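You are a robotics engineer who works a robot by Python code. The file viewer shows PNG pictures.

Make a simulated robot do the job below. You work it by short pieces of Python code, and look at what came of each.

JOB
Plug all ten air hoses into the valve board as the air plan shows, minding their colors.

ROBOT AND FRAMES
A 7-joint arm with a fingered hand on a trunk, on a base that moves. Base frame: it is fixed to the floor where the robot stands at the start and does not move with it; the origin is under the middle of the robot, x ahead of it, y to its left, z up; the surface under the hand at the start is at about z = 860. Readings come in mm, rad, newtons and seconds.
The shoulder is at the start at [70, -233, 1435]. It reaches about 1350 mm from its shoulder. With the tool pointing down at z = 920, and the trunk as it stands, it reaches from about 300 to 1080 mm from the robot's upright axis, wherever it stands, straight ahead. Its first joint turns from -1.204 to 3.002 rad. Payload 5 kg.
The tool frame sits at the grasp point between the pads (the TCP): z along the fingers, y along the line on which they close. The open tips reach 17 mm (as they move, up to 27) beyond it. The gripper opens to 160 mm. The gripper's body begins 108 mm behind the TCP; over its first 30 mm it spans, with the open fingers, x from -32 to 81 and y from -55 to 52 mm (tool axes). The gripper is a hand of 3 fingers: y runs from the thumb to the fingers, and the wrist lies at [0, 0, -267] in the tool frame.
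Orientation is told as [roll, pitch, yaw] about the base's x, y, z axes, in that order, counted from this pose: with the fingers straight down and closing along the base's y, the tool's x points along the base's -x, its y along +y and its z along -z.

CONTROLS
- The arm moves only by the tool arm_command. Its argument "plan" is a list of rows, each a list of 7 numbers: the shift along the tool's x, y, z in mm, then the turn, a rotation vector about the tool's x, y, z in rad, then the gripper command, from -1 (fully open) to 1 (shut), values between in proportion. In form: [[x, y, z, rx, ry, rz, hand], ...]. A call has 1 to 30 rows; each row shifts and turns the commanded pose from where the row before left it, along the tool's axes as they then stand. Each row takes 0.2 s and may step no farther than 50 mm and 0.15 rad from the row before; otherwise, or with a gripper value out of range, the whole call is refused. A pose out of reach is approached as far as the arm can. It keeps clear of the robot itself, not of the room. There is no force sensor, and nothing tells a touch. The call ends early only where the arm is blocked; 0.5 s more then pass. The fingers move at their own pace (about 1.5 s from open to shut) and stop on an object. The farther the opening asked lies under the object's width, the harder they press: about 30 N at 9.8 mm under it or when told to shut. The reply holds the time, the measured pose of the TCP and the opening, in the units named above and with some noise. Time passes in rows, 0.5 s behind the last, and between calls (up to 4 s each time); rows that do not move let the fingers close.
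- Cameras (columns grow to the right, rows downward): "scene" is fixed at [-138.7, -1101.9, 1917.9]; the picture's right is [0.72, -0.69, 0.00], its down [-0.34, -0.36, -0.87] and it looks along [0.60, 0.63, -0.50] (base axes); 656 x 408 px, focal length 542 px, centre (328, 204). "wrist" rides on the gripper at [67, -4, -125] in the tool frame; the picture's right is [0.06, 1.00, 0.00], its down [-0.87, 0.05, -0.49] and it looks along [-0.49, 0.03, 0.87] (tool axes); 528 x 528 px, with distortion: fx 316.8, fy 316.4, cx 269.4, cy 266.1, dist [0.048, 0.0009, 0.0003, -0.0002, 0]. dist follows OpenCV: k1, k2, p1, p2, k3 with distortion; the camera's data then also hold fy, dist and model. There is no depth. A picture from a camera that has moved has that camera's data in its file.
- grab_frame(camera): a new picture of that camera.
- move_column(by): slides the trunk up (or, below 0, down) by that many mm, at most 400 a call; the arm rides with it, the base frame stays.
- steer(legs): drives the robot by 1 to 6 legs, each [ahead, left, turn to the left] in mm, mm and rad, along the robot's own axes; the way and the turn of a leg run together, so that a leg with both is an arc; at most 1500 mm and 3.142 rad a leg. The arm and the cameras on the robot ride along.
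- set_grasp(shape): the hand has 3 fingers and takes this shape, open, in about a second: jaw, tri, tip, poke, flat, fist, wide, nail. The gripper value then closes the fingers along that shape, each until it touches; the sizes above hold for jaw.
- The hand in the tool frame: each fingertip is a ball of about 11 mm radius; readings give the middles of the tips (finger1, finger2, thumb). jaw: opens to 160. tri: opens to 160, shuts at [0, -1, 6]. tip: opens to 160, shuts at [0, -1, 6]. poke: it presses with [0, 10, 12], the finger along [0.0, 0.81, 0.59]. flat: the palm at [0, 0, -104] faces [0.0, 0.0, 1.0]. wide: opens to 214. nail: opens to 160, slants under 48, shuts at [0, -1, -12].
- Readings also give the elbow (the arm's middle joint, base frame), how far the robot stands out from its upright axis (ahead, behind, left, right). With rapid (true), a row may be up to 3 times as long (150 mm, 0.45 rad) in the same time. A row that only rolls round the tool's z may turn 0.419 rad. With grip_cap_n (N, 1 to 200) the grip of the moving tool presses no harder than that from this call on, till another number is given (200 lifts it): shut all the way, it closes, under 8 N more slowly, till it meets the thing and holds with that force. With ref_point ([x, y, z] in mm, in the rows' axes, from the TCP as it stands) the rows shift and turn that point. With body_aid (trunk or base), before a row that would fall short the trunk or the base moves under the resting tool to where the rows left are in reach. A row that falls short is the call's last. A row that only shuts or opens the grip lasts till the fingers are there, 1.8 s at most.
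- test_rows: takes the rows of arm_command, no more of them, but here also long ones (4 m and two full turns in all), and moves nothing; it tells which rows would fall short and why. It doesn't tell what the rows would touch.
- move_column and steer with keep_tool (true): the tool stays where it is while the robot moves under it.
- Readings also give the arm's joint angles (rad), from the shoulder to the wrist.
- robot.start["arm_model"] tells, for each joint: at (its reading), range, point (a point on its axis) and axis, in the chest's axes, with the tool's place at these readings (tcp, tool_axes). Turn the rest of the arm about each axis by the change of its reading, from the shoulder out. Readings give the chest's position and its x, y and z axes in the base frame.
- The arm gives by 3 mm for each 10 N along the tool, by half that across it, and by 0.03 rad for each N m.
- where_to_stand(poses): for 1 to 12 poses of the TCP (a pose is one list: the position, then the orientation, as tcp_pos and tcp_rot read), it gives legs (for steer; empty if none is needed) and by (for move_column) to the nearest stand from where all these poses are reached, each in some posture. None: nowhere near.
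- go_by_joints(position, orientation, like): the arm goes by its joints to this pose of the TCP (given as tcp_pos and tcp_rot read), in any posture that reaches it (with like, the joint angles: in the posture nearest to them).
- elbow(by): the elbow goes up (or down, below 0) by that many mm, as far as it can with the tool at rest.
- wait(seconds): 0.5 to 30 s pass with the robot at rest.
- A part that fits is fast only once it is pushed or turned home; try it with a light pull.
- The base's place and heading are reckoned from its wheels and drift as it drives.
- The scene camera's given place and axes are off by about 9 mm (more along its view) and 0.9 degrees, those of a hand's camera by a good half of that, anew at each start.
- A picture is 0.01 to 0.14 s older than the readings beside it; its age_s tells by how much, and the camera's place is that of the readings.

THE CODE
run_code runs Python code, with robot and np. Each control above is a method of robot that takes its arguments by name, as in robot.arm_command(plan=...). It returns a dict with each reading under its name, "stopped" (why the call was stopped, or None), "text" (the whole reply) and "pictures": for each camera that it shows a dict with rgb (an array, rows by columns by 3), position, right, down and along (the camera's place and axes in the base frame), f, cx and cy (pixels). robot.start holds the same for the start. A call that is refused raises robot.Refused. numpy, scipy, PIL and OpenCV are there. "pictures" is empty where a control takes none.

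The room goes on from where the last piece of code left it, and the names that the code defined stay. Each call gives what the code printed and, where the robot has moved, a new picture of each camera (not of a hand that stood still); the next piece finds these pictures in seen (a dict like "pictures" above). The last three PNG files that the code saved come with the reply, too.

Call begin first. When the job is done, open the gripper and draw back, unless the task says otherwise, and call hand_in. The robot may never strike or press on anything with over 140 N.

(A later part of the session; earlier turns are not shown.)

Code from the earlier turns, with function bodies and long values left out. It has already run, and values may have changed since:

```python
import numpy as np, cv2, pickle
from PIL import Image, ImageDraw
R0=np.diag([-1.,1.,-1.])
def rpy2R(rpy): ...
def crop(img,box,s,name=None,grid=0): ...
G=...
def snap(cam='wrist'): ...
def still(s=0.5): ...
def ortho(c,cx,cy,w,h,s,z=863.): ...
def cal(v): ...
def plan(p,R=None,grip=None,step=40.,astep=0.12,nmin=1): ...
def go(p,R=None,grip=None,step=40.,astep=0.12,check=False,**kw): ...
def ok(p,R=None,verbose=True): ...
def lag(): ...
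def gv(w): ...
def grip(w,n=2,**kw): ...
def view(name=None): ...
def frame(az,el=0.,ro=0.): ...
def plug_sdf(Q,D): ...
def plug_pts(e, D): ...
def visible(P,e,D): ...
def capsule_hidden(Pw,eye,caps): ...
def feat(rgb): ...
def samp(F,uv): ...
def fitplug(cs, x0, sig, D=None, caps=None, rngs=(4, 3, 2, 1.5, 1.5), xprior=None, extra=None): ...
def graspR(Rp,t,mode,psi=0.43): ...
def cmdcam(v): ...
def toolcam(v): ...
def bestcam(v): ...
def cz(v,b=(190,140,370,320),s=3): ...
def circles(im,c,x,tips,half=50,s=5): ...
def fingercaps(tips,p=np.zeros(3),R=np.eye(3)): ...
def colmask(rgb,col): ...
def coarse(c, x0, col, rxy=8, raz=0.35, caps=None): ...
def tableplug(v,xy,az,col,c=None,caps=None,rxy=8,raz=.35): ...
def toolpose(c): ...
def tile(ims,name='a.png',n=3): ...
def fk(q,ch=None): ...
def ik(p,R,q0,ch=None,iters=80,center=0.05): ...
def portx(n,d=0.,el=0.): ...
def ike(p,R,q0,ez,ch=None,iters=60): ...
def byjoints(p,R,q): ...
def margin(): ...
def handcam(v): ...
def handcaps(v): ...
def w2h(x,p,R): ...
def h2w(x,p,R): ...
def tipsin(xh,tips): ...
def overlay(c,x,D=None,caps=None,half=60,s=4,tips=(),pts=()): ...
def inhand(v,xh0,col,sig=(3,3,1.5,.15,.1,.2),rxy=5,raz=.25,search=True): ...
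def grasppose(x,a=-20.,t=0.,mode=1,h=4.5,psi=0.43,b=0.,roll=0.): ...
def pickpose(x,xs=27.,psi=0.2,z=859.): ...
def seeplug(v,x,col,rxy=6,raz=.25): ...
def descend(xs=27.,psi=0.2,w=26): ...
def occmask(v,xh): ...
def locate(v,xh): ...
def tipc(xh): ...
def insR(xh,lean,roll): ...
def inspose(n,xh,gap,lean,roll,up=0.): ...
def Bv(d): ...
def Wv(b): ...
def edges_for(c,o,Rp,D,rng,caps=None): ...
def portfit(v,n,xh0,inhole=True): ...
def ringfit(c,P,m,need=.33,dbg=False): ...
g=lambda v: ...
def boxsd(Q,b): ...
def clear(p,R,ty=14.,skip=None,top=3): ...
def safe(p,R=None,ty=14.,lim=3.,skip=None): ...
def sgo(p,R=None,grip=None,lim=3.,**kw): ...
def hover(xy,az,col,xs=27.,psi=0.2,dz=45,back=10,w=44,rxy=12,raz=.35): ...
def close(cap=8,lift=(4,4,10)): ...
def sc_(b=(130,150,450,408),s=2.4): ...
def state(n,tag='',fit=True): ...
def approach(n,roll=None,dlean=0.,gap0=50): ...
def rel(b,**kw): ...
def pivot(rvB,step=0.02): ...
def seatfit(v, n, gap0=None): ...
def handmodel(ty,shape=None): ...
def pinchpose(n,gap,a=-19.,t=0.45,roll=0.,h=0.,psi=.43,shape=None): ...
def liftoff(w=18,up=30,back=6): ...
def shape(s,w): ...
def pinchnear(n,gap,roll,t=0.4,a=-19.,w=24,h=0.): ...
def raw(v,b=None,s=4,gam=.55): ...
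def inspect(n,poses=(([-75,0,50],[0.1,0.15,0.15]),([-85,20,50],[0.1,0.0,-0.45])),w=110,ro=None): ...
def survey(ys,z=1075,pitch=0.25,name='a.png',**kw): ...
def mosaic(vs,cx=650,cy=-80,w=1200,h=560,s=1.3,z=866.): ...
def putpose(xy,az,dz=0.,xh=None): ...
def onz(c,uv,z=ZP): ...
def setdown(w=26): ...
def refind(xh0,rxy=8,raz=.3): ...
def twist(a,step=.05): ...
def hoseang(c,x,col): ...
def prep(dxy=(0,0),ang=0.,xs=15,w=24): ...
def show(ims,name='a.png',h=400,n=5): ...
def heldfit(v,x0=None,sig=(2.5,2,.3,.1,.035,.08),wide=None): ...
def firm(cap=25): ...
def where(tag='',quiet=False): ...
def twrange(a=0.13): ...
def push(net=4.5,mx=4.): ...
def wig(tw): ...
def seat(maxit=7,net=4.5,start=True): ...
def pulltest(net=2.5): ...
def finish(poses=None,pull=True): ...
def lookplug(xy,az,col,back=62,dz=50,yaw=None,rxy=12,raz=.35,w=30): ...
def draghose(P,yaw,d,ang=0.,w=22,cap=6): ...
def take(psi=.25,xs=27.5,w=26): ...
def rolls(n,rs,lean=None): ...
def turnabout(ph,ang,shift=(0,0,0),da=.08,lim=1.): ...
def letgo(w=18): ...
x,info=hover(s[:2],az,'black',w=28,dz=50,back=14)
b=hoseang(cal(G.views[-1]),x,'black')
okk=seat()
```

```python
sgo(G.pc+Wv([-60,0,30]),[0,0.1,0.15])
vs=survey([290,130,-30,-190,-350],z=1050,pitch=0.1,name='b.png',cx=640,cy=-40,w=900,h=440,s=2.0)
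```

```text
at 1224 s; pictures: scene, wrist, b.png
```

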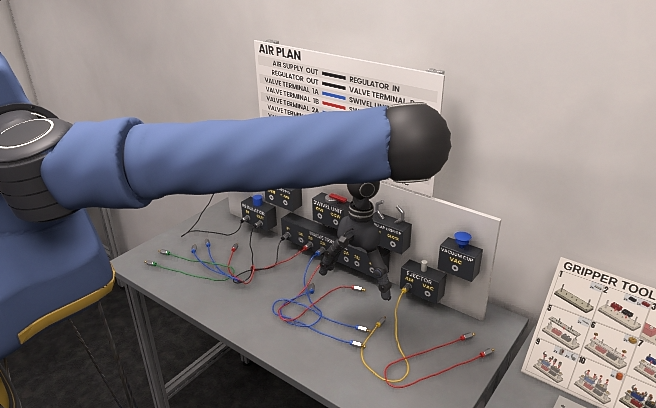

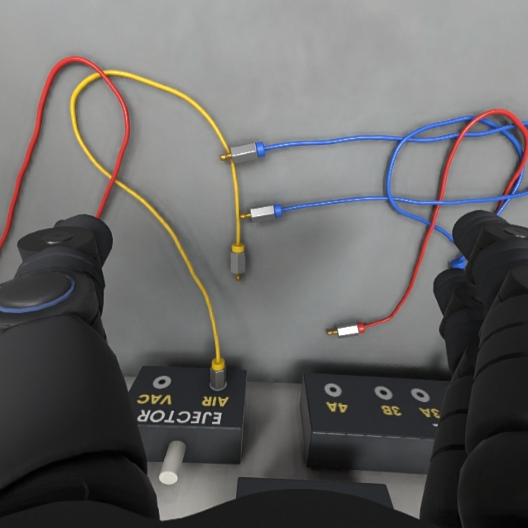

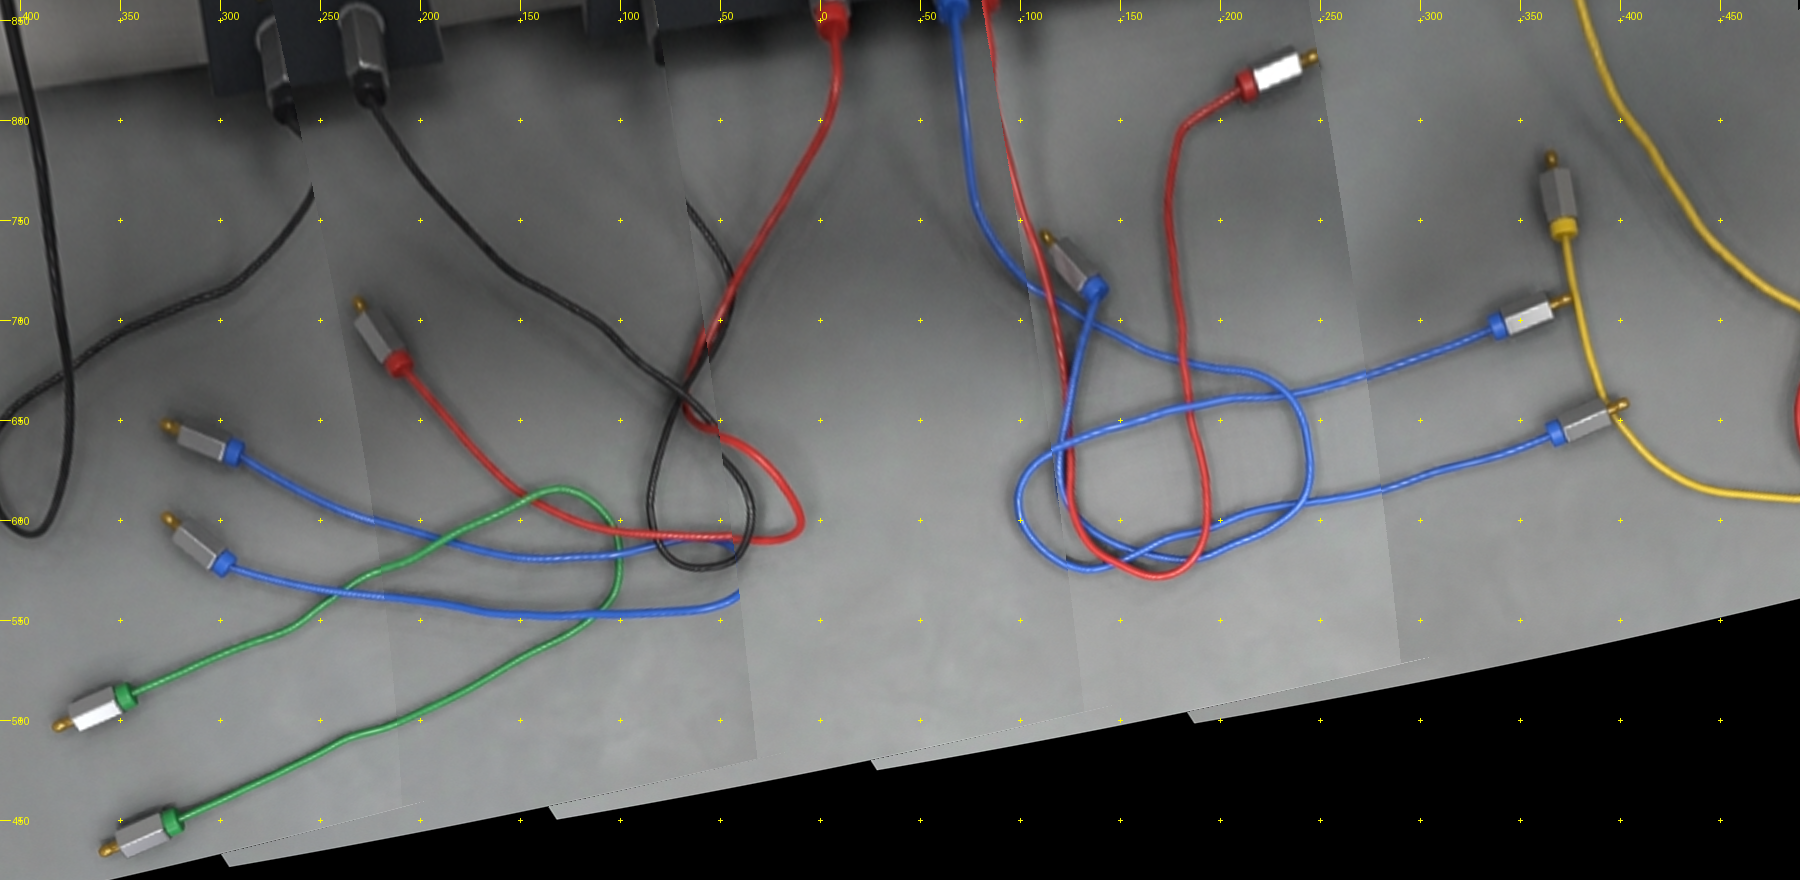

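```python
xh=np.array([28.3,-1.8,4.3,-.07,-.09,.5]); old=dict(G.done)
def tst(n,ros,extra):
    G.done=dict(old); G.done.update({k:'x' for k in extra})
    for ro in ros:
        p,R=inspose(n,xh,-12.2,.08,ro); cl=clear(p,R,14,None,80); print(n,ro,[c for c in cl if c[2].startswith('plug') or c[1] in('box','cam')][:3])
    G.done=dict(old)
tst('A4',(-.3,-.4,-.5,.6,.7),['AGC','AGO'])
tst('A4',(-.3,-.4,-.5),['AGC','A3'])
tst('A3',(0.1,.2,.3),['AGC','AGO','A4'])
tst('B3',(-.1,0,.1),['AGC','AGO','A4','A3'])
tst('A1',(-.1,0,.1),['PGC','CW'])
tst('EVAC',(-.2,-.1,0),['AGC','CUP'])
tst('AGO',(-.1,0,.15),['AGC'])
tst('AGC',(0,.15,.3),['AGO'])
```

```text
A4 -0.3 [(-18.7, 'palm', 'plugAGO'), (-15.3, 'th2', 'plugAGO'), (8.2, 'box', 'ag')]
A4 -0.4 [(-11.0, 'th2', 'plugAGO'), (-7.3, 'palm', 'plugAGO'), (21.6, 'box', 'ag')]
A4 -0.5 [(-4.6, 'th2', 'plugAGO'), (4.7, 'palm', 'plugAGO'), (12.3, 'box', 'sw')]
A4 0.6 [(-20.0, 'palm', 'plugAGC'), (-12.4, 'flange', 'plugAGC'), (-11.4, 'box', 'ag')]
A4 0.7 [(-18.3, 'palm', 'plugAGC'), (-10.6, 'box', 'ag'), (-2.7, 'flange', 'plugAGC')]
A4 -0.3 [(8.2, 'box', 'ag'), (14.4, 'ff1', 'plugA3'), (14.4, 'ff2', 'plugA3')]
A4 -0.4 [(6.9, 'ff1', 'plugA3'), (6.9, 'ff2', 'plugA3'), (17.1, 'rf1', 'plugA3')]
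A4 -0.5 [(0.1, 'ff1', 'plugA3'), (0.1, 'ff2', 'plugA3'), (12.3, 'box', 'sw')]
A3 0.1 [(8.6, 'ff0', 'plugB2'), (8.6, 'ff1', 'plugB2'), (9.7, 'box', 'sw')]
A3 0.2 [(12.0, 'palm', 'plugAGO'), (12.5, 'ff0', 'plugB2'), (12.8, 'ff1', 'plugB2')]
A3 0.3 [(-1.8, 'palm', 'plugAGO'), (7.3, 'th1', 'plugA4'), (7.3, 'th2', 'plugA4')]
B3 -0.1 [(-4.1, 'ff0', 'plugA3'), (-3.3, 'ff1', 'plugA3'), (6.3, 'rf0', 'plugA3')]
B3 0 [(-2.3, 'palm', 'plugAGO'), (-0.5, 'ff0', 'plugA3'), (0.7, 'ff1', 'plugA3')]
B3 0.1 [(-13.6, 'palm', 'plugAGO'), (-2.8, 'th2', 'plugAGO'), (2.1, 'th1', 'plugA4')]
A1 -0.1 [(-10.8, 'palm', 'plugPGC'), (-1.8, 'ff2', 'plugPGC'), (-1.0, 'box', 'pg')]
A1 0 [(-1.5, 'th0', 'plugB1'), (-0.5, 'th1', 'plugB1'), (-0.1, 'palm', 'plugPGC')]
A1 0.1 [(-4.8, 'th0', 'plugB1'), (-4.2, 'th1', 'plugB1'), (6.1, 'palm', 'plugCW')]
EVAC -0.2 [(2.0, 'ff1', 'plugEAIR'), (3.6, 'ff0', 'plugEAIR'), (11.3, 'rf1', 'plugEAIR')]
EVAC -0.1 [(6.7, 'ff1', 'plugEAIR'), (7.1, 'ff0', 'plugEAIR'), (14.4, 'rf1', 'plugEAIR')]
EVAC 0 [(7.7, 'palm', 'plugCUP'), (10.0, 'th2', 'plugCUP'), (10.9, 'ff0', 'plugEAIR')]
AGO -0.1 [(11.9, 'box', 'agj'), (14.1, 'th0', 'plugAGC'), (14.1, 'th1', 'plugAGC')]
AGO 0 [(9.5, 'th1', 'plugAGC'), (10.2, 'th0', 'plugAGC'), (12.3, 'box', 'agj')]
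AGO 0.15 [(2.3, 'th1', 'plugAGC'), (4.9, 'th0', 'plugAGC'), (10.2, 'box', 'agj')]
AGC 0 [(10.9, 'ff0', 'plugAGO'), (10.9, 'ff1', 'plugAGO'), (12.3, 'box', 'agj')]
AGC 0.15 [(11.9, 'box', 'agj'), (17.1, 'ff0', 'plugAGO'), (17.1, 'ff1', 'plugAGO')]
AGC 0.3 [(14.0, 'box', 'agj'), (23.4, 'ff0', 'plugAGO'), (23.4, 'ff1', 'plugAGO')]
at 1224 s; pictures: none, as the robot has not moved
```

```python
src='''
def top(v,cx,cy,w=200,h=200,s=4,z=864.,name=None,marks=()):
    c=cal(v); im=Image.fromarray((255*(ortho(c,cx,cy,w,h,s,z)/255.)**.8).astype(np.uint8)); d=ImageDraw.Draw(im); f=lambda x,y:((cy+w/2-y)*s,(cx+h/2-x)*s)
    for y in range(-700,600,20):
        X=f(0,y)[0]; d.text((X-10,2),str(y),fill=(255,255,0))
        for x in range(300,1000,20):
            Y=f(x,0)[1]; d.line([X-2,Y,X+2,Y],fill=(255,255,0)); d.line([X,Y-2,X,Y+2],fill=(255,255,0))
    for x in range(300,1000,20): d.text((2,f(x,0)[1]-5),str(x),fill=(255,255,0))
    for (x,y,r) in marks:
        X,Y=f(x,y); d.ellipse([X-r*s,Y-r*s,X+r*s,Y+r*s],outline=(255,0,255))
    if name: im.save(name)
    return np.array(im)
def tipmarks(p,R,w=26):
    M=R@R0; return [(*(p+M@np.array([a,b*(w/2+11),0]))[:2],11) for a,b in ((15,1),(-15,1),(0,-1))]
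'''
open('lib38.py','w').write(src); exec(src)
grip(120,1); sgo([670,-130,990],[0,0,0.15]); still(); v1=view()
sgo([660,-215,985],[0,0,0.15]); still(); v2=view()
m=tipmarks(np.array([650,-157,0]),rpy2R([0,0,1.8]),22)
tile([top(v,660,-170,220,220,4,marks=m) for v in (v1,v2)],'a.png',2)
```

```text
at 1229 s; pictures: scene, wrist, a.png
```

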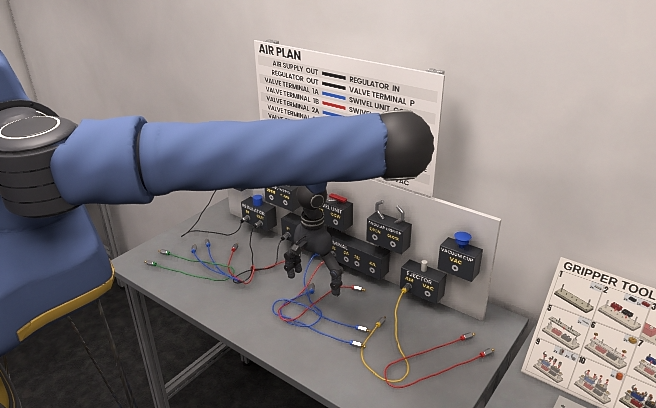

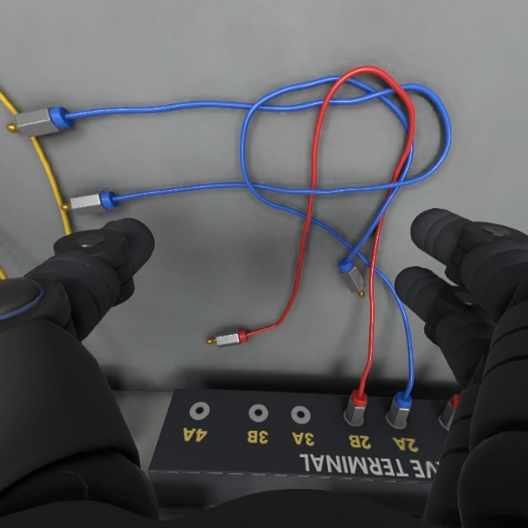

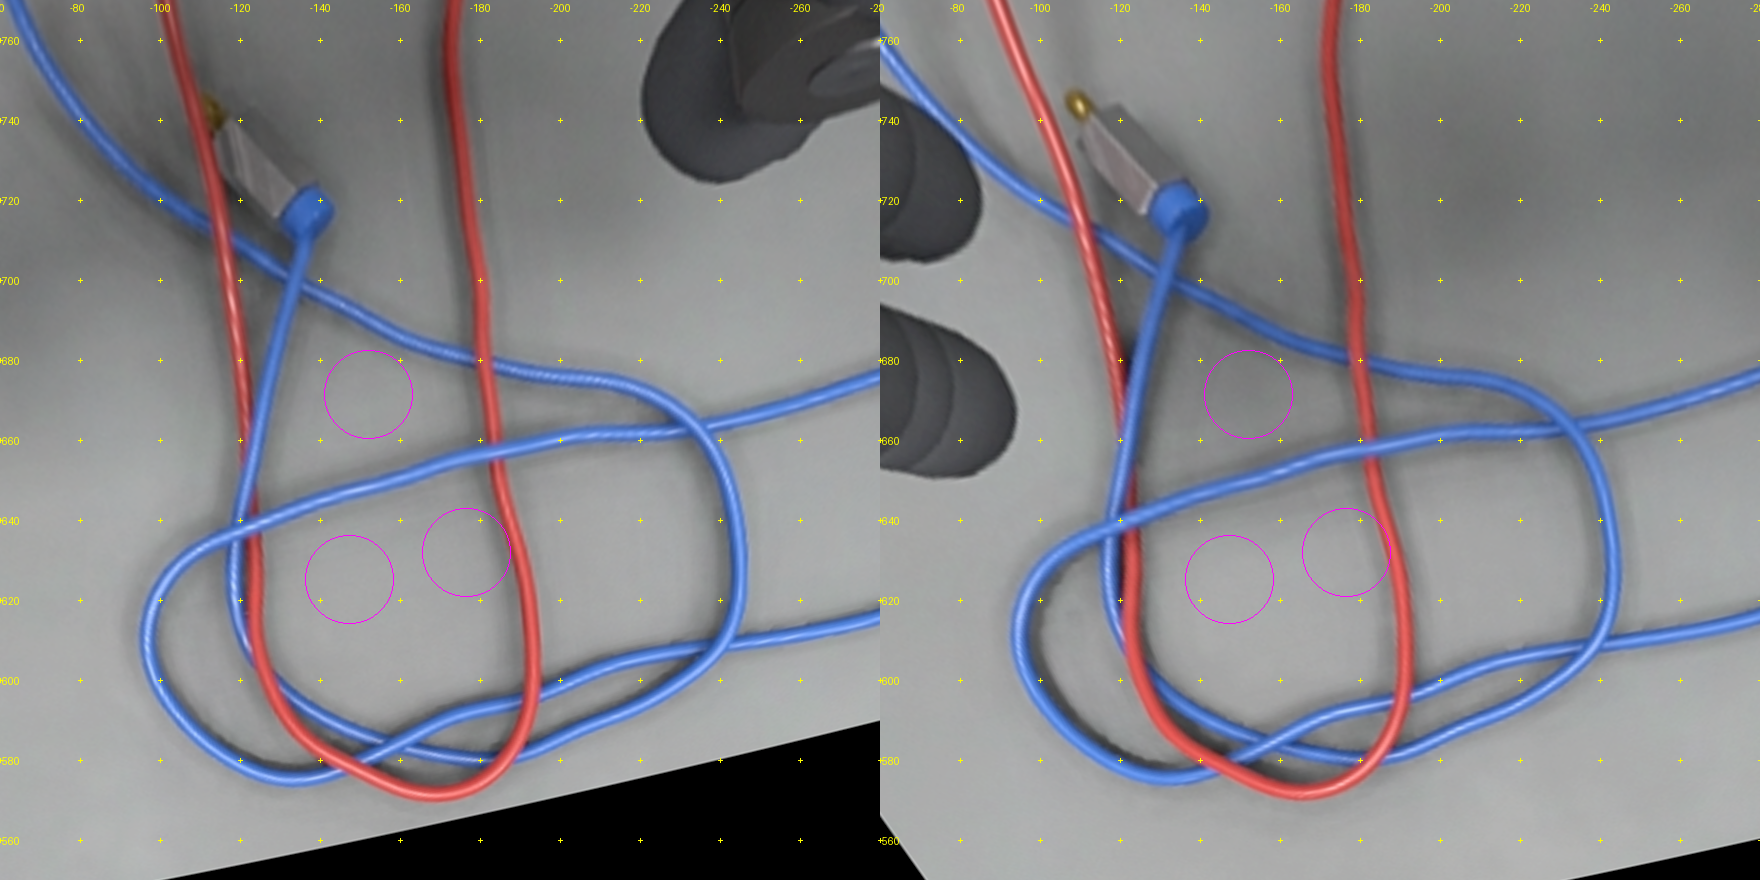

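```python
def pinchhose(P,yaw,w=22,cap=8):
    R=rpy2R([0,0,yaw]); p=np.r_[P[:2],858.5]; grip(w,1)
    sgo(p+[0,0,60],R,step=30); sgo(p+[0,0,25],R,step=15); still(); e=G.pc-G.p; go(p+np.r_[e[:2],0],R,step=6); still(); G.ims=[raw(view(),(140,100,410,370),1.5)]
    grip(0,4,grip_cap_n=cap); go(G.pc+[0,0,6],step=2); G.ims.append(raw(view(),(140,100,410,370),1.5)); print(G.r['fingertips'])
pinchhose((648.5,-153),1.85)
sc=[]
for q in ([640,-105,890],[630,-65,915],[622,-30,940]):
    sgo(q,step=5); still(); G.ims.append(np.rot90(view()['rgb'],2).copy())
show(G.ims)
```

```text
[[14.8, 7.0, -12.4], [-15.3, 5.8, -12.4], [0.7, -11.4, -12.9]]
at 1251 s; pictures: scene, wrist, a.png
```

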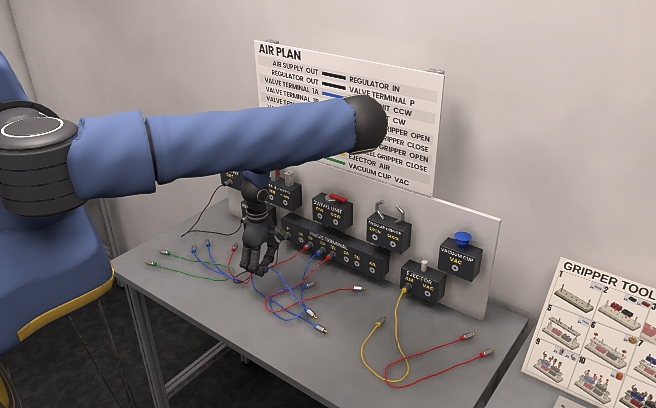

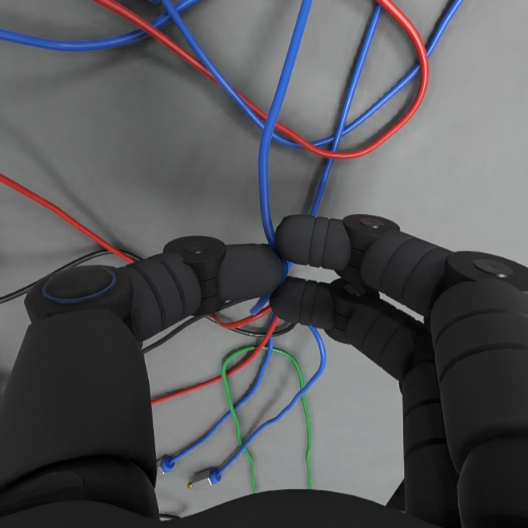

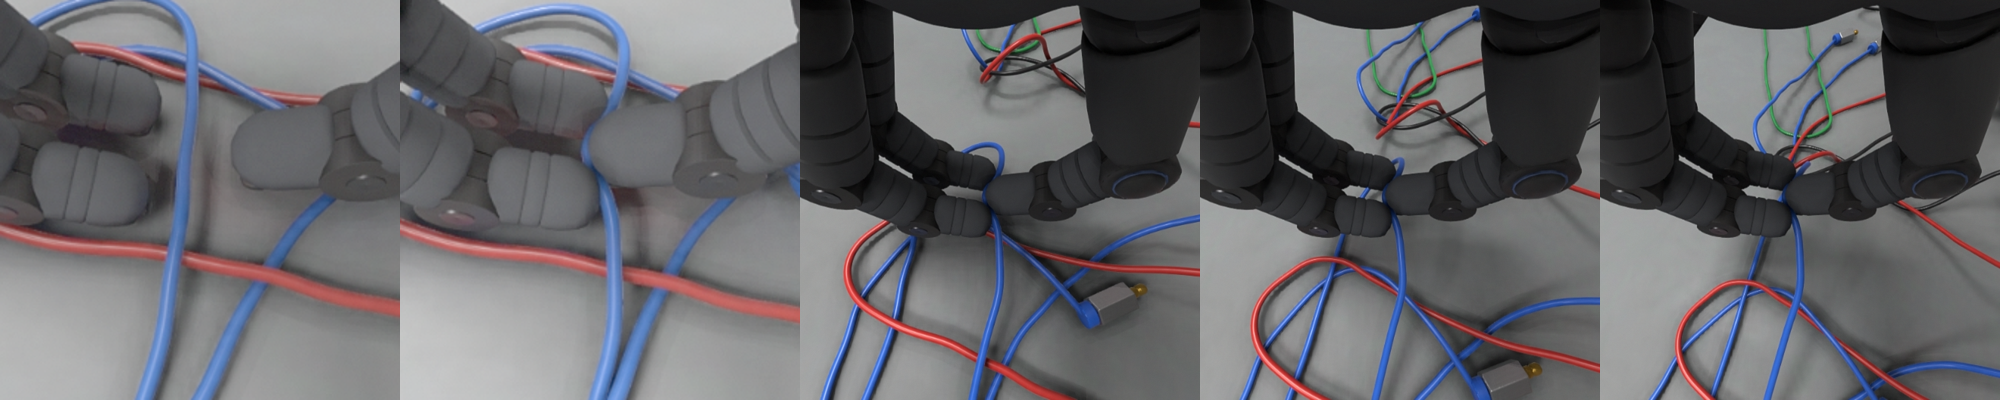

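```python
c=snap('scene'); crop(c['rgb'],(225,235,375,350),8,'a.png')
```

```text
at 1251 s; pictures: a.png
```

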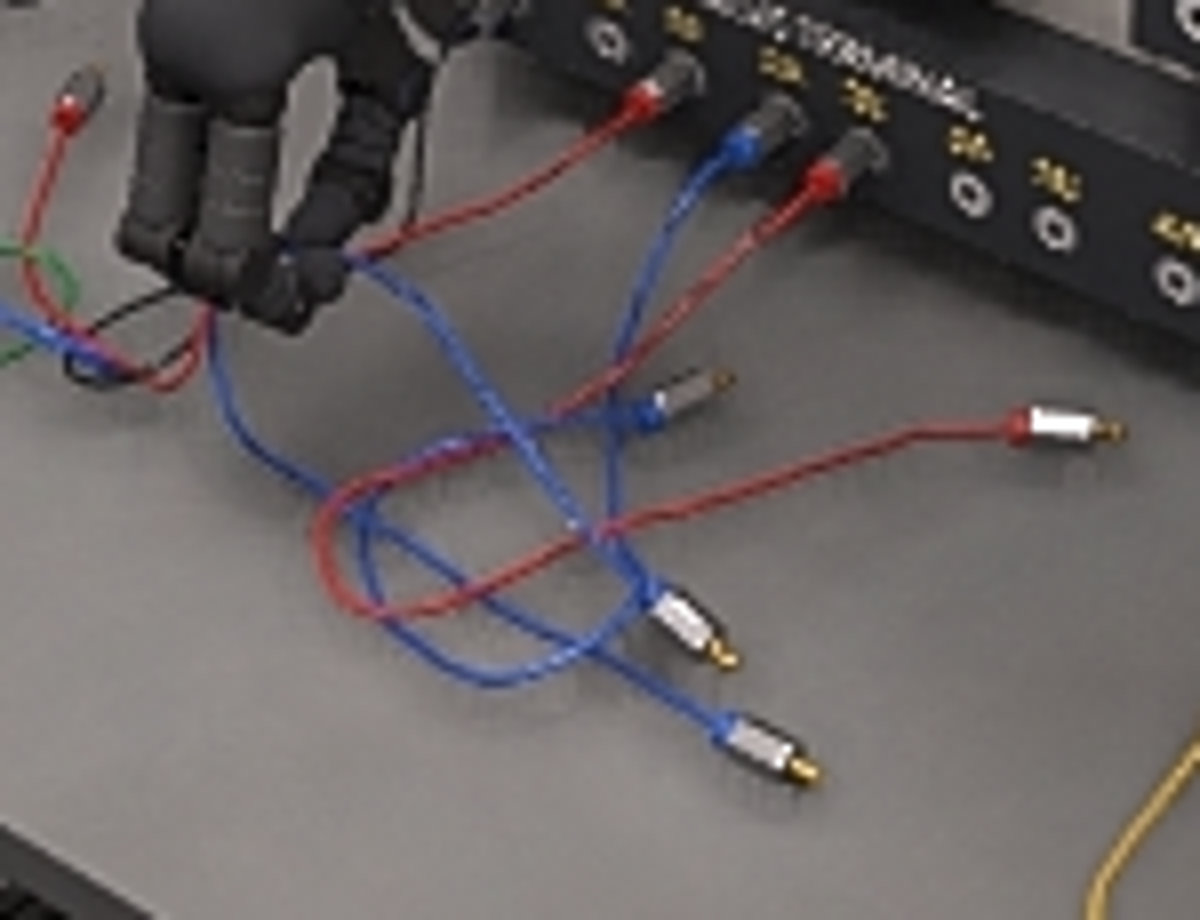

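```python
ims=[]
for q in ([615,-5,960],[610,15,985],[610,30,1015],[610,40,1050]):
    sgo(q,step=4); still(); ims.append(np.array(crop(snap('scene')['rgb'],(225,215,375,350),4))); print(G.p-G.pc,G.r['fingertips'])
tile(ims,'a.png',2)
```

```text
[-1.4  0.2 -1.3] [[14.8, 7.0, -12.4], [-15.3, 5.8, -12.4], [0.7, -11.4, -12.9]]
[-2.4  3.9  0.7] [[14.8, 7.0, -12.4], [-15.3, 5.8, -12.4], [0.7, -11.4, -12.9]]
[-1.3  1.8 -1.1] [[14.8, 7.0, -12.4], [-15.3, 5.8, -12.4], [0.7, -11.4, -12.9]]
[-1.5  1.3 -1.3] [[14.8, 7.0, -12.4], [-15.3, 5.8, -12.4], [0.7, -11.4, -12.9]]
at 1262 s; pictures: scene, wrist, a.png
```

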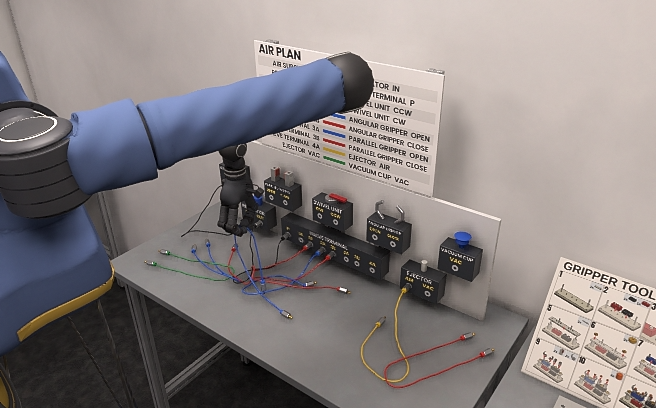

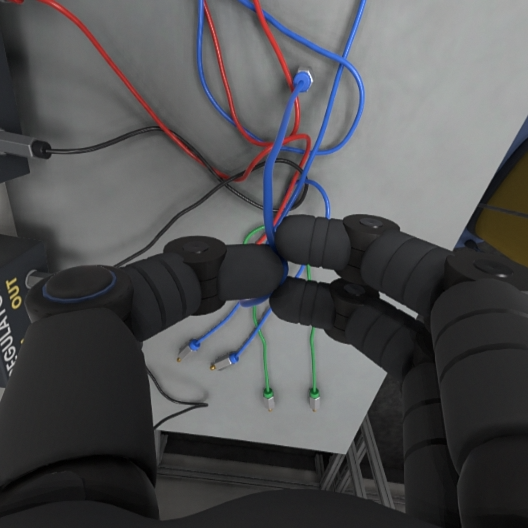

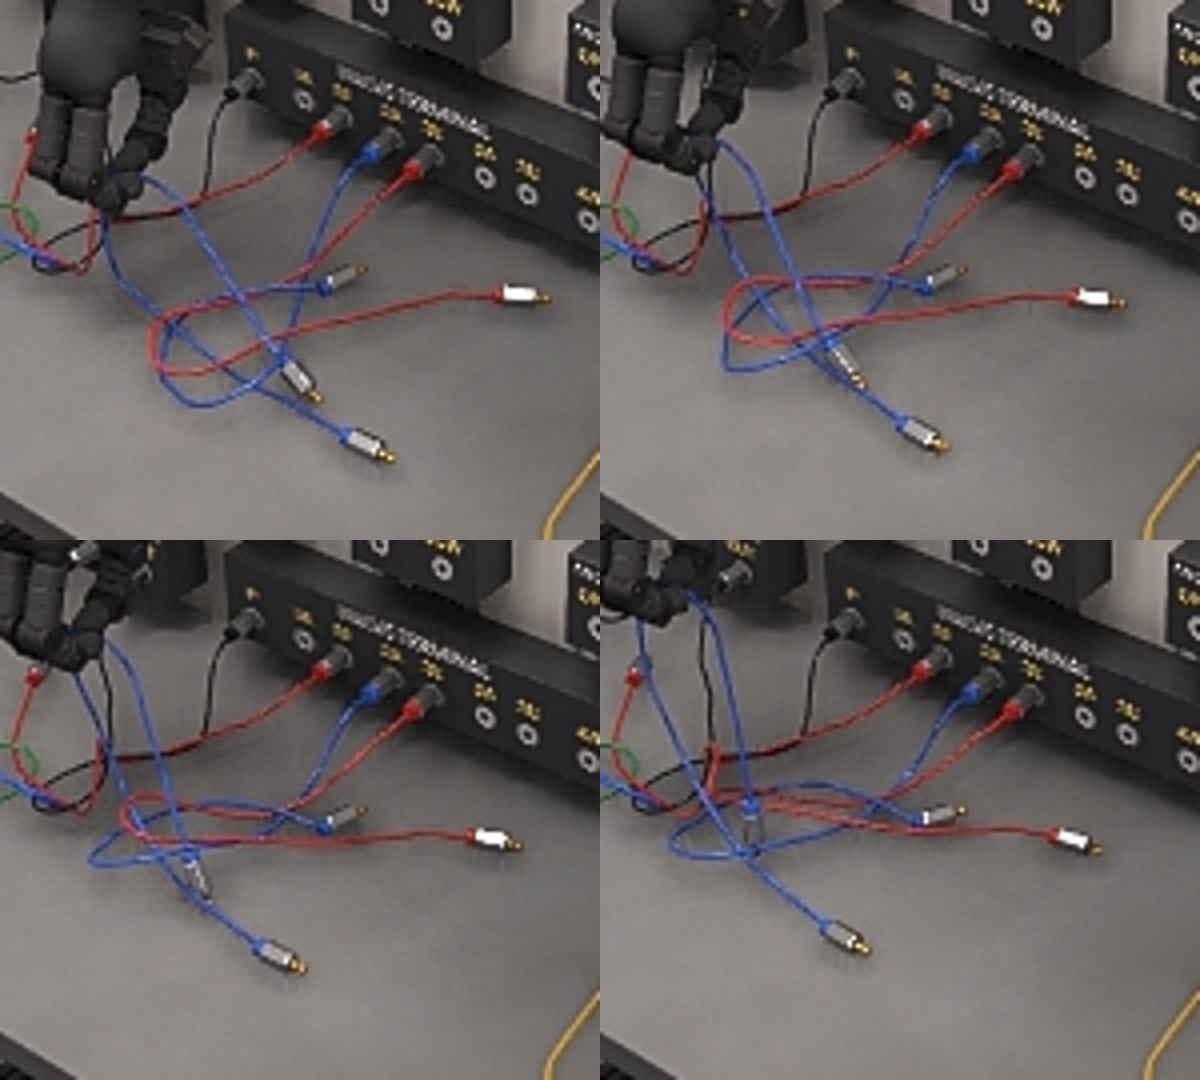

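```python
ims=[]
for q in ([595,0,1100],[580,-50,1150],[570,-110,1200]):
    sgo(q,step=6); still(); ims.append(np.array(crop(snap('scene')['rgb'],(200,170,375,350),3.5)))
tile(ims,'a.png',3)
```

```text
at 1275 s; pictures: scene, wrist, a.png
```

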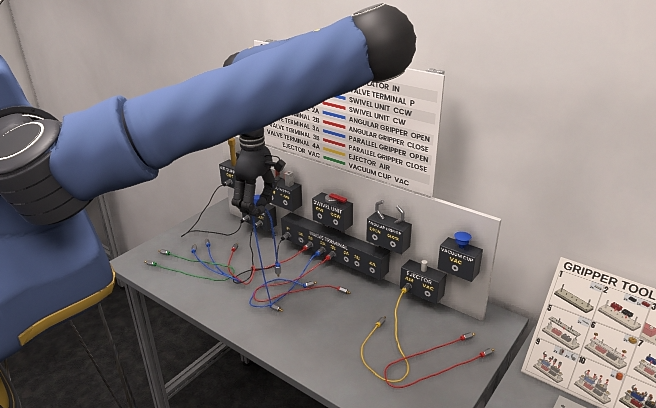

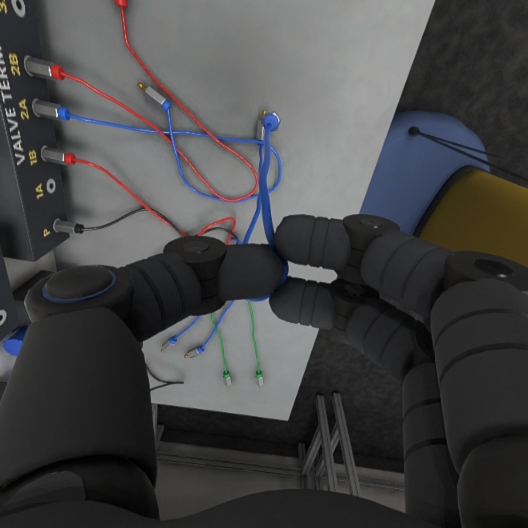

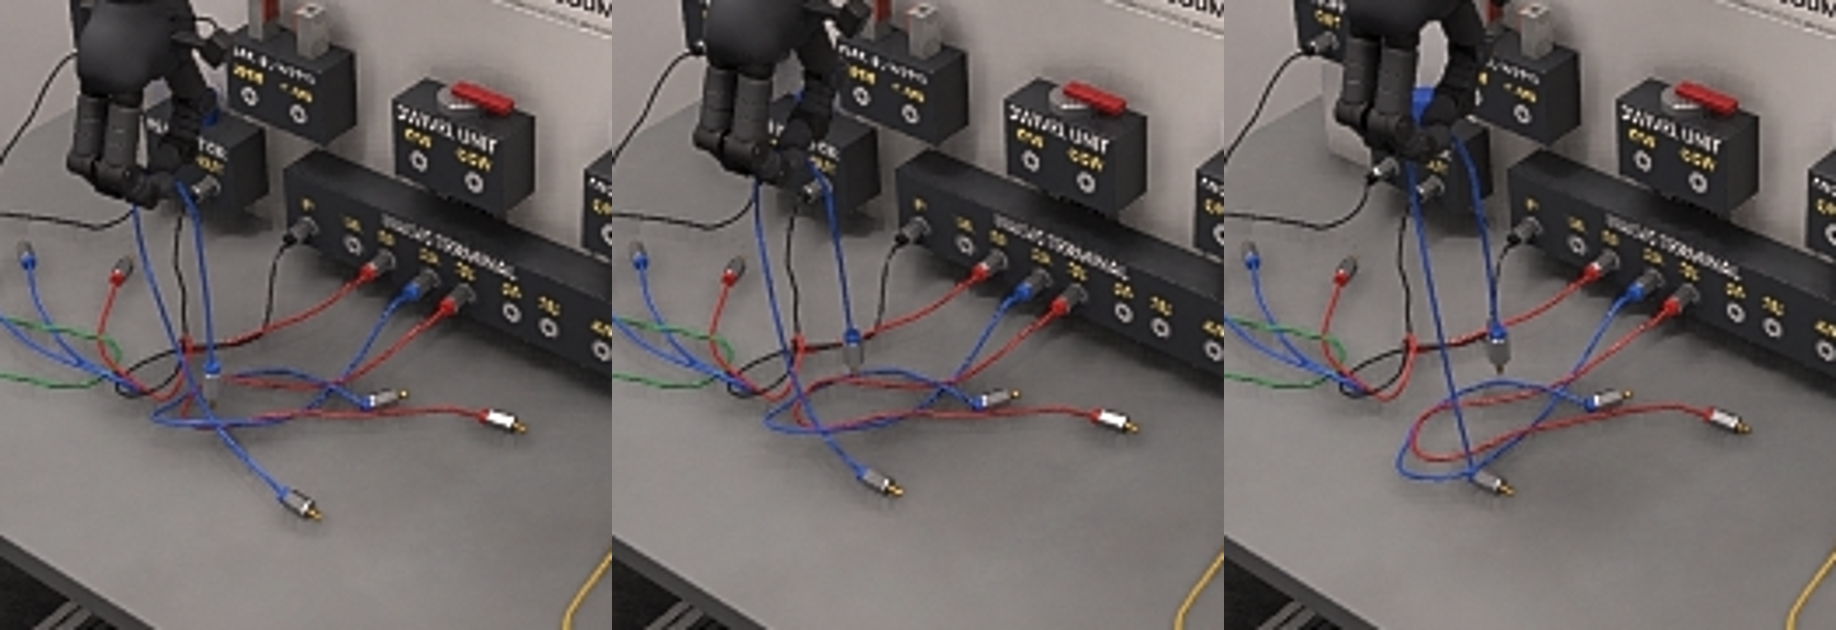

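```python
ims=[]
for q in ([570,-160,1225],[575,-220,1250],[580,-290,1275]):
    sgo(q,step=5); still(); ims.append(np.array(crop(snap('scene')['rgb'],(220,170,395,350),3.5)))
tile(ims,'a.png',3)
```

```text
at 1292 s; pictures: scene, wrist, a.png
```

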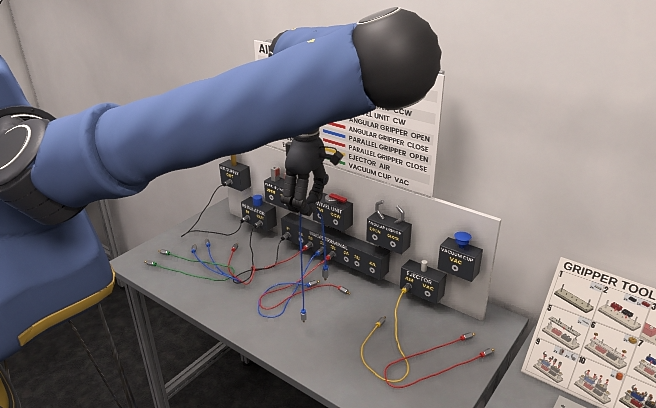

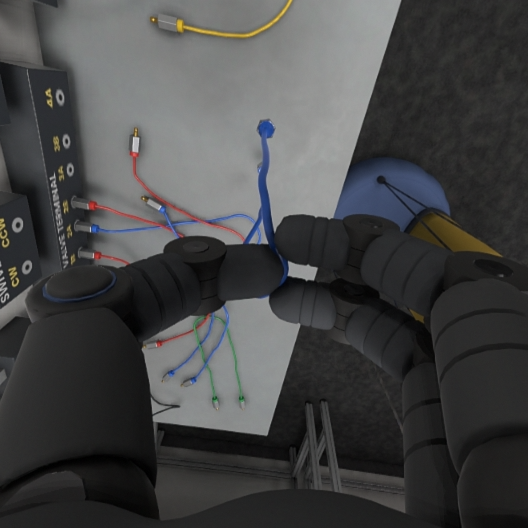

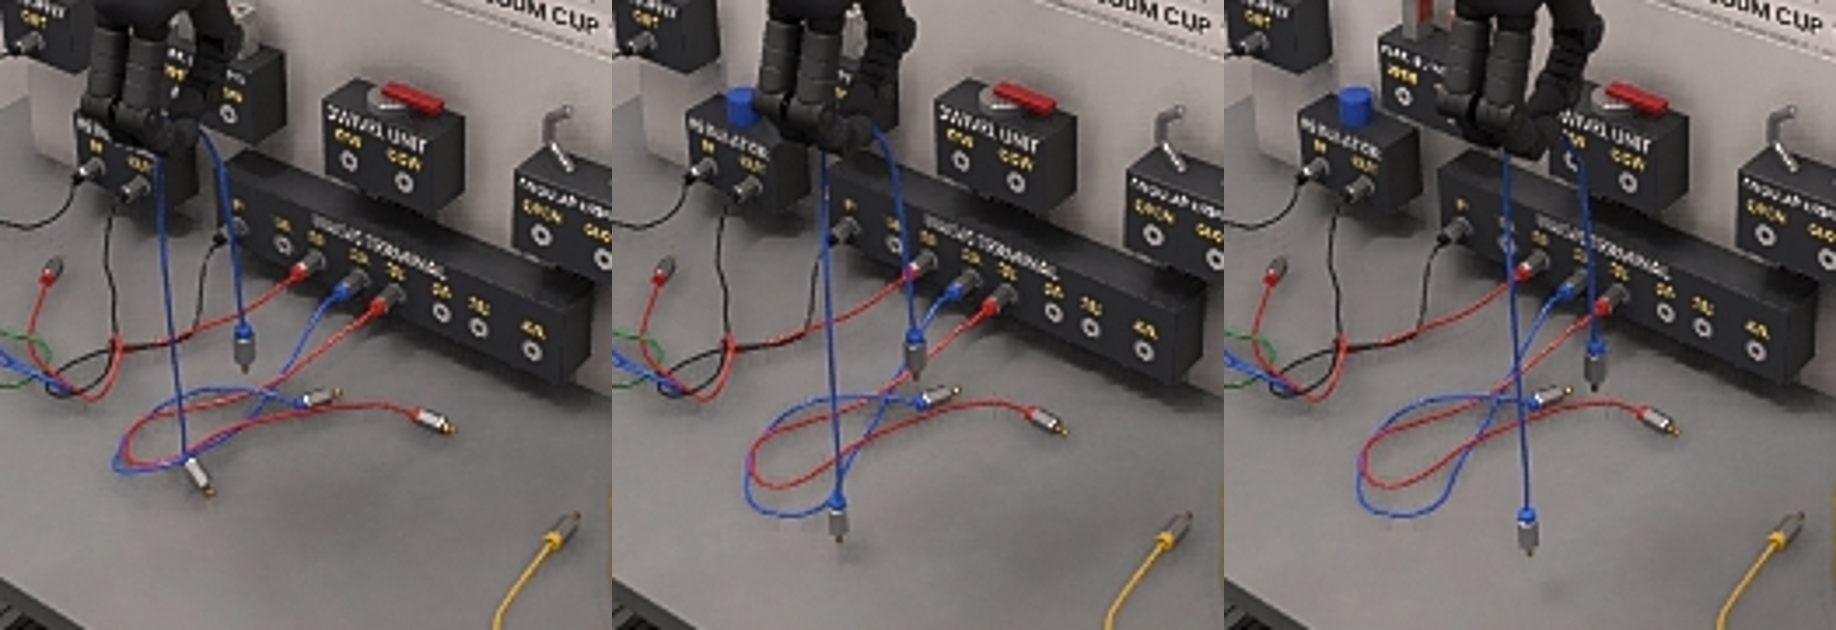

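```python
sgo([560,-230,1290],[0,0,0.9],step=4,astep=.06); sgo([555,-210,1275],[0,0,0.],step=4,astep=.06); still(6)
ims=[np.array(crop(snap('scene')['rgb'],(220,170,420,390),3))]
sgo([555,-215,1245],step=4); sgo([552,-375,1085],step=6); still(); ims.append(np.array(crop(snap('scene')['rgb'],(220,170,420,390),3)))
sgo([560,-540,900],step=6); still(); ims.append(np.array(crop(snap('scene')['rgb'],(220,170,420,390),3))); print(margin())
tile(ims,'a.png',3)
```

```text
q[ 1.48  1.24 -2.1   1.9  -0.98 -0.22  0.59] m=0.46(j3) elbow [ 277. -756. 1499.]
at 1334 s; pictures: scene, wrist, a.png
```

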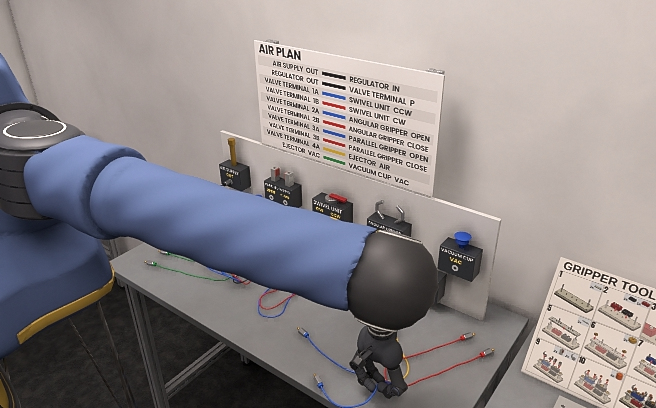

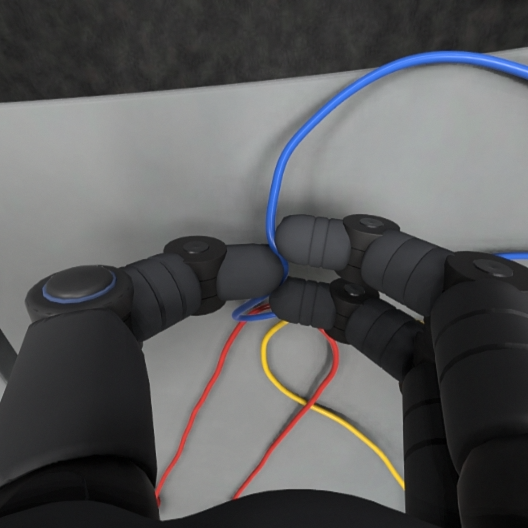

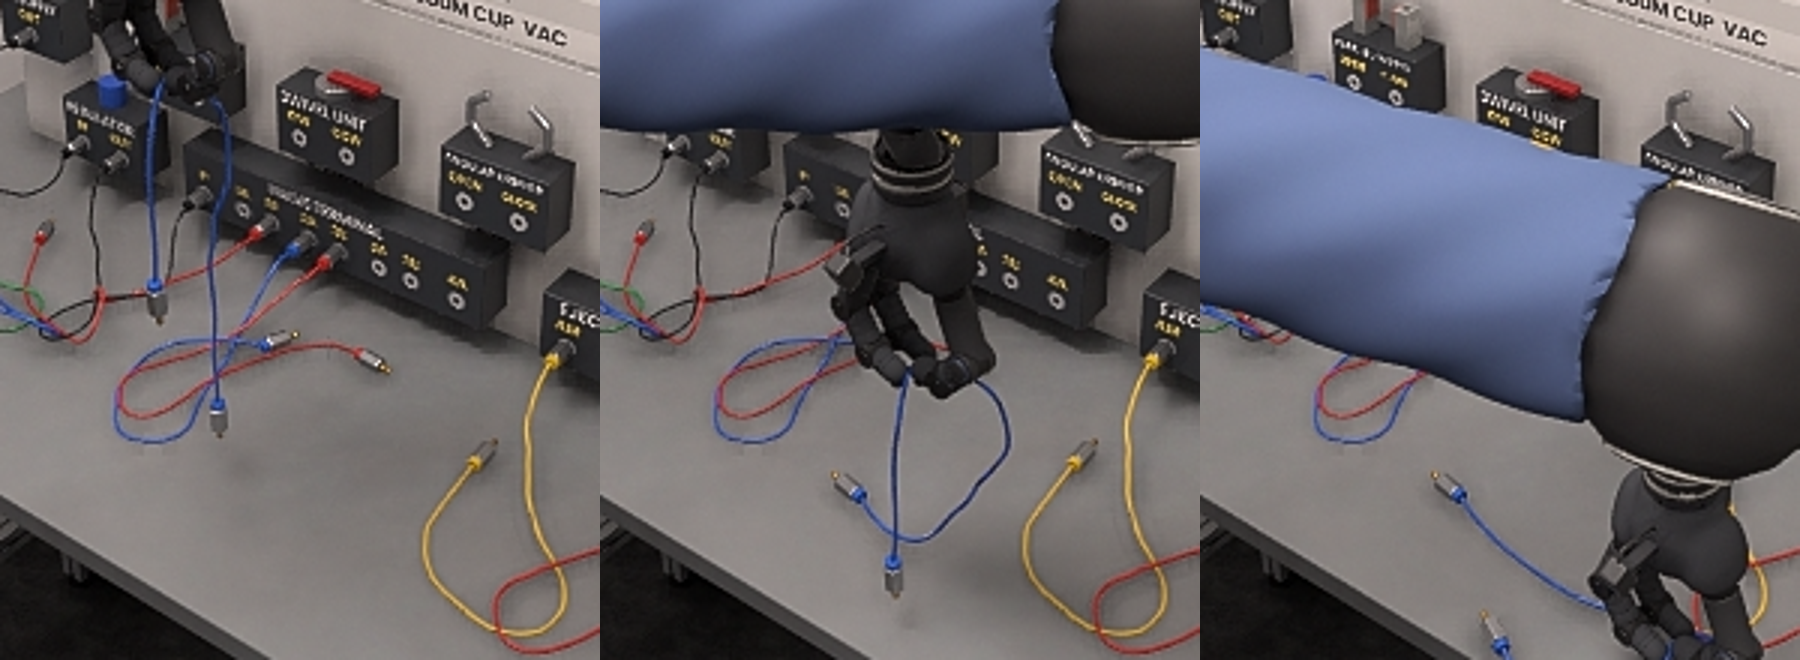

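```python
sgo([572,-560,868],step=6); grip(30,4); sgo(G.pc+[0,0,60],step=10); sgo([640,-520,1040],[0,0.1,0.15])
vs=survey([-560,-400,-240,-80],z=1050,pitch=0.02,name='b.png',cx=680,cy=-320,w=760,h=480,s=2.2)
```

```text
at 1351 s; pictures: scene, wrist, b.png
```

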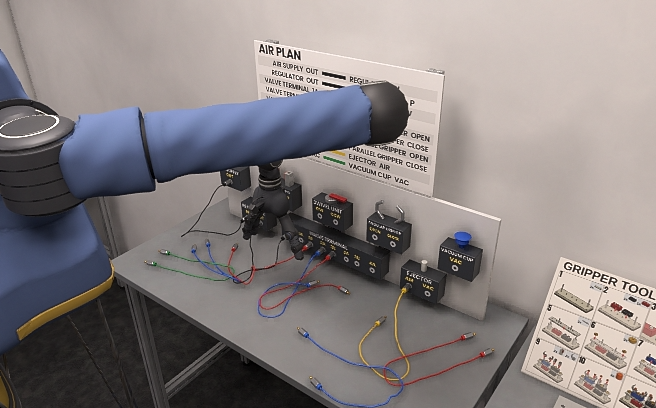

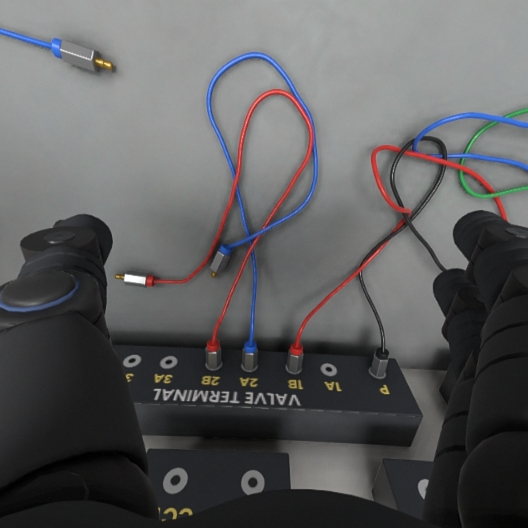

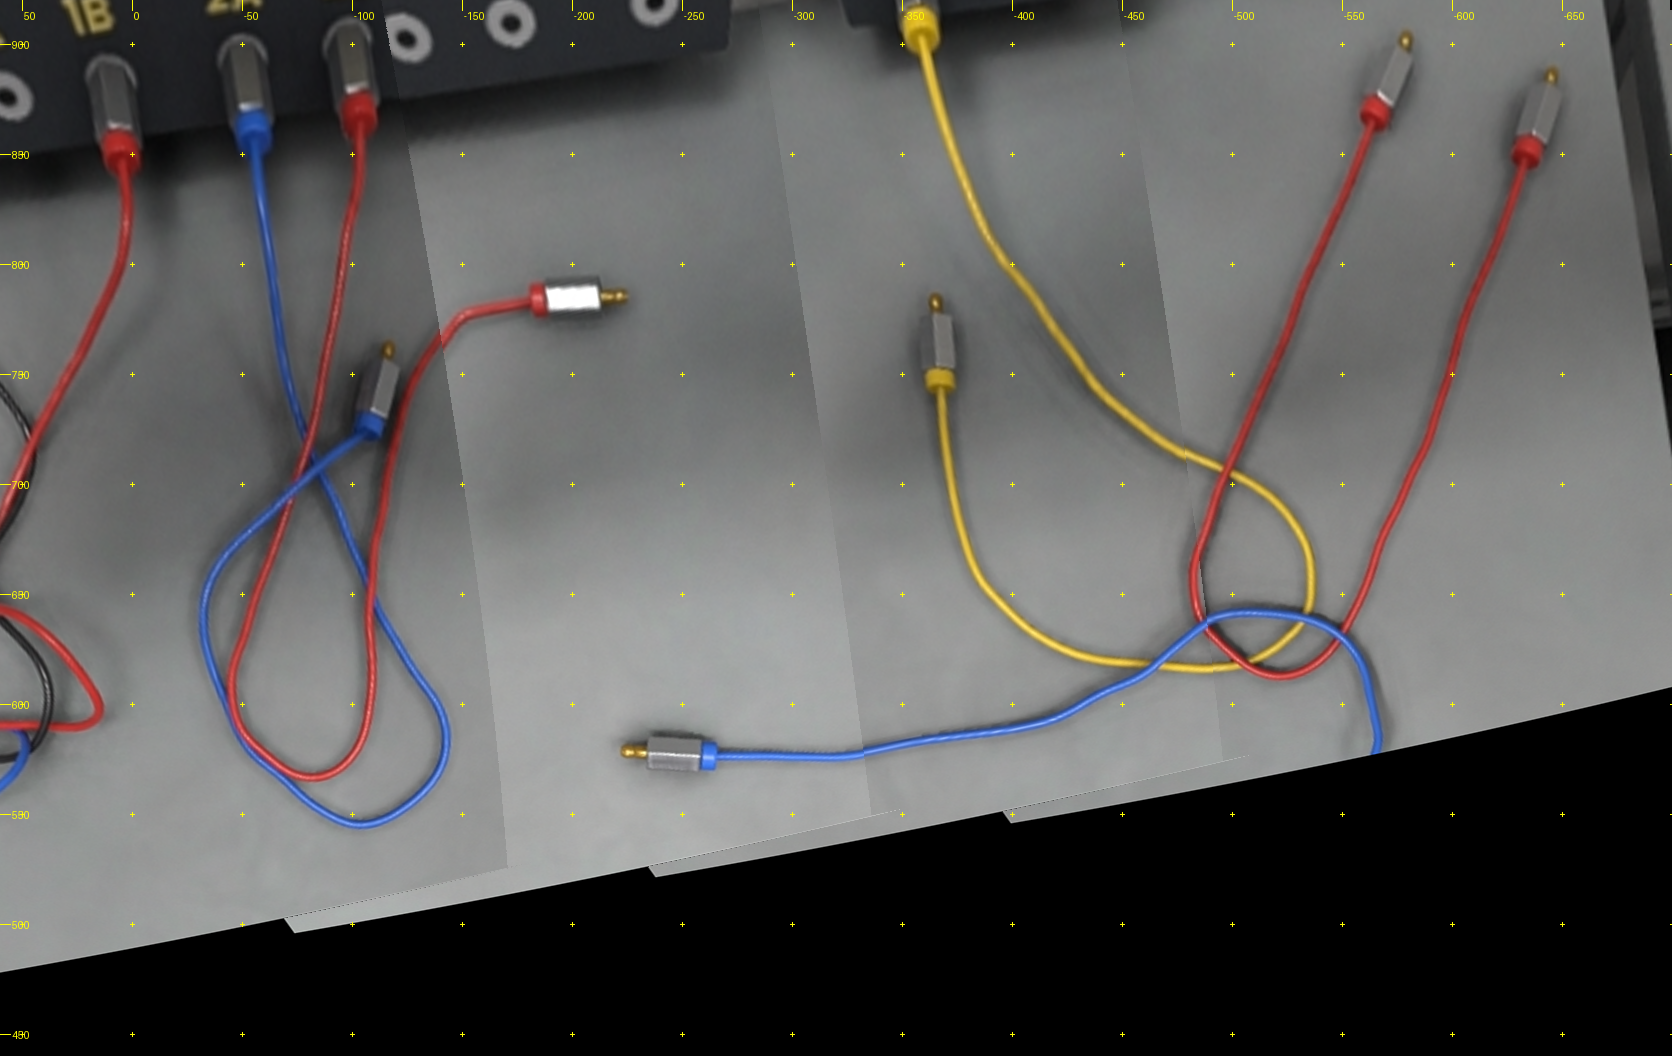

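```python
sgo([700,-190,1000],[0,0,-0.6])
x,info=hover((786,-212),-1.55,'red',w=30,psi=.25); b=hoseang(cal(G.views[-1]),x,'red'); print(b); show(G.ims)
```

```text
Traceback (most recent call last):
  File "code152", line 2, in <module>
    x,info=hover((786,-212),-1.55,'red',w=30,psi=.25); b=hoseang(cal(G.views[-1]),x,'red'); print(b); show(G.ims)
           ~~~~~^^^^^^^^^^^^^^^^^^^^^^^^^^^^^^^^^^^^^
RuntimeError: too close (-14.5, 'ff1', 'term')
at 1358 s; pictures: scene, wrist
```

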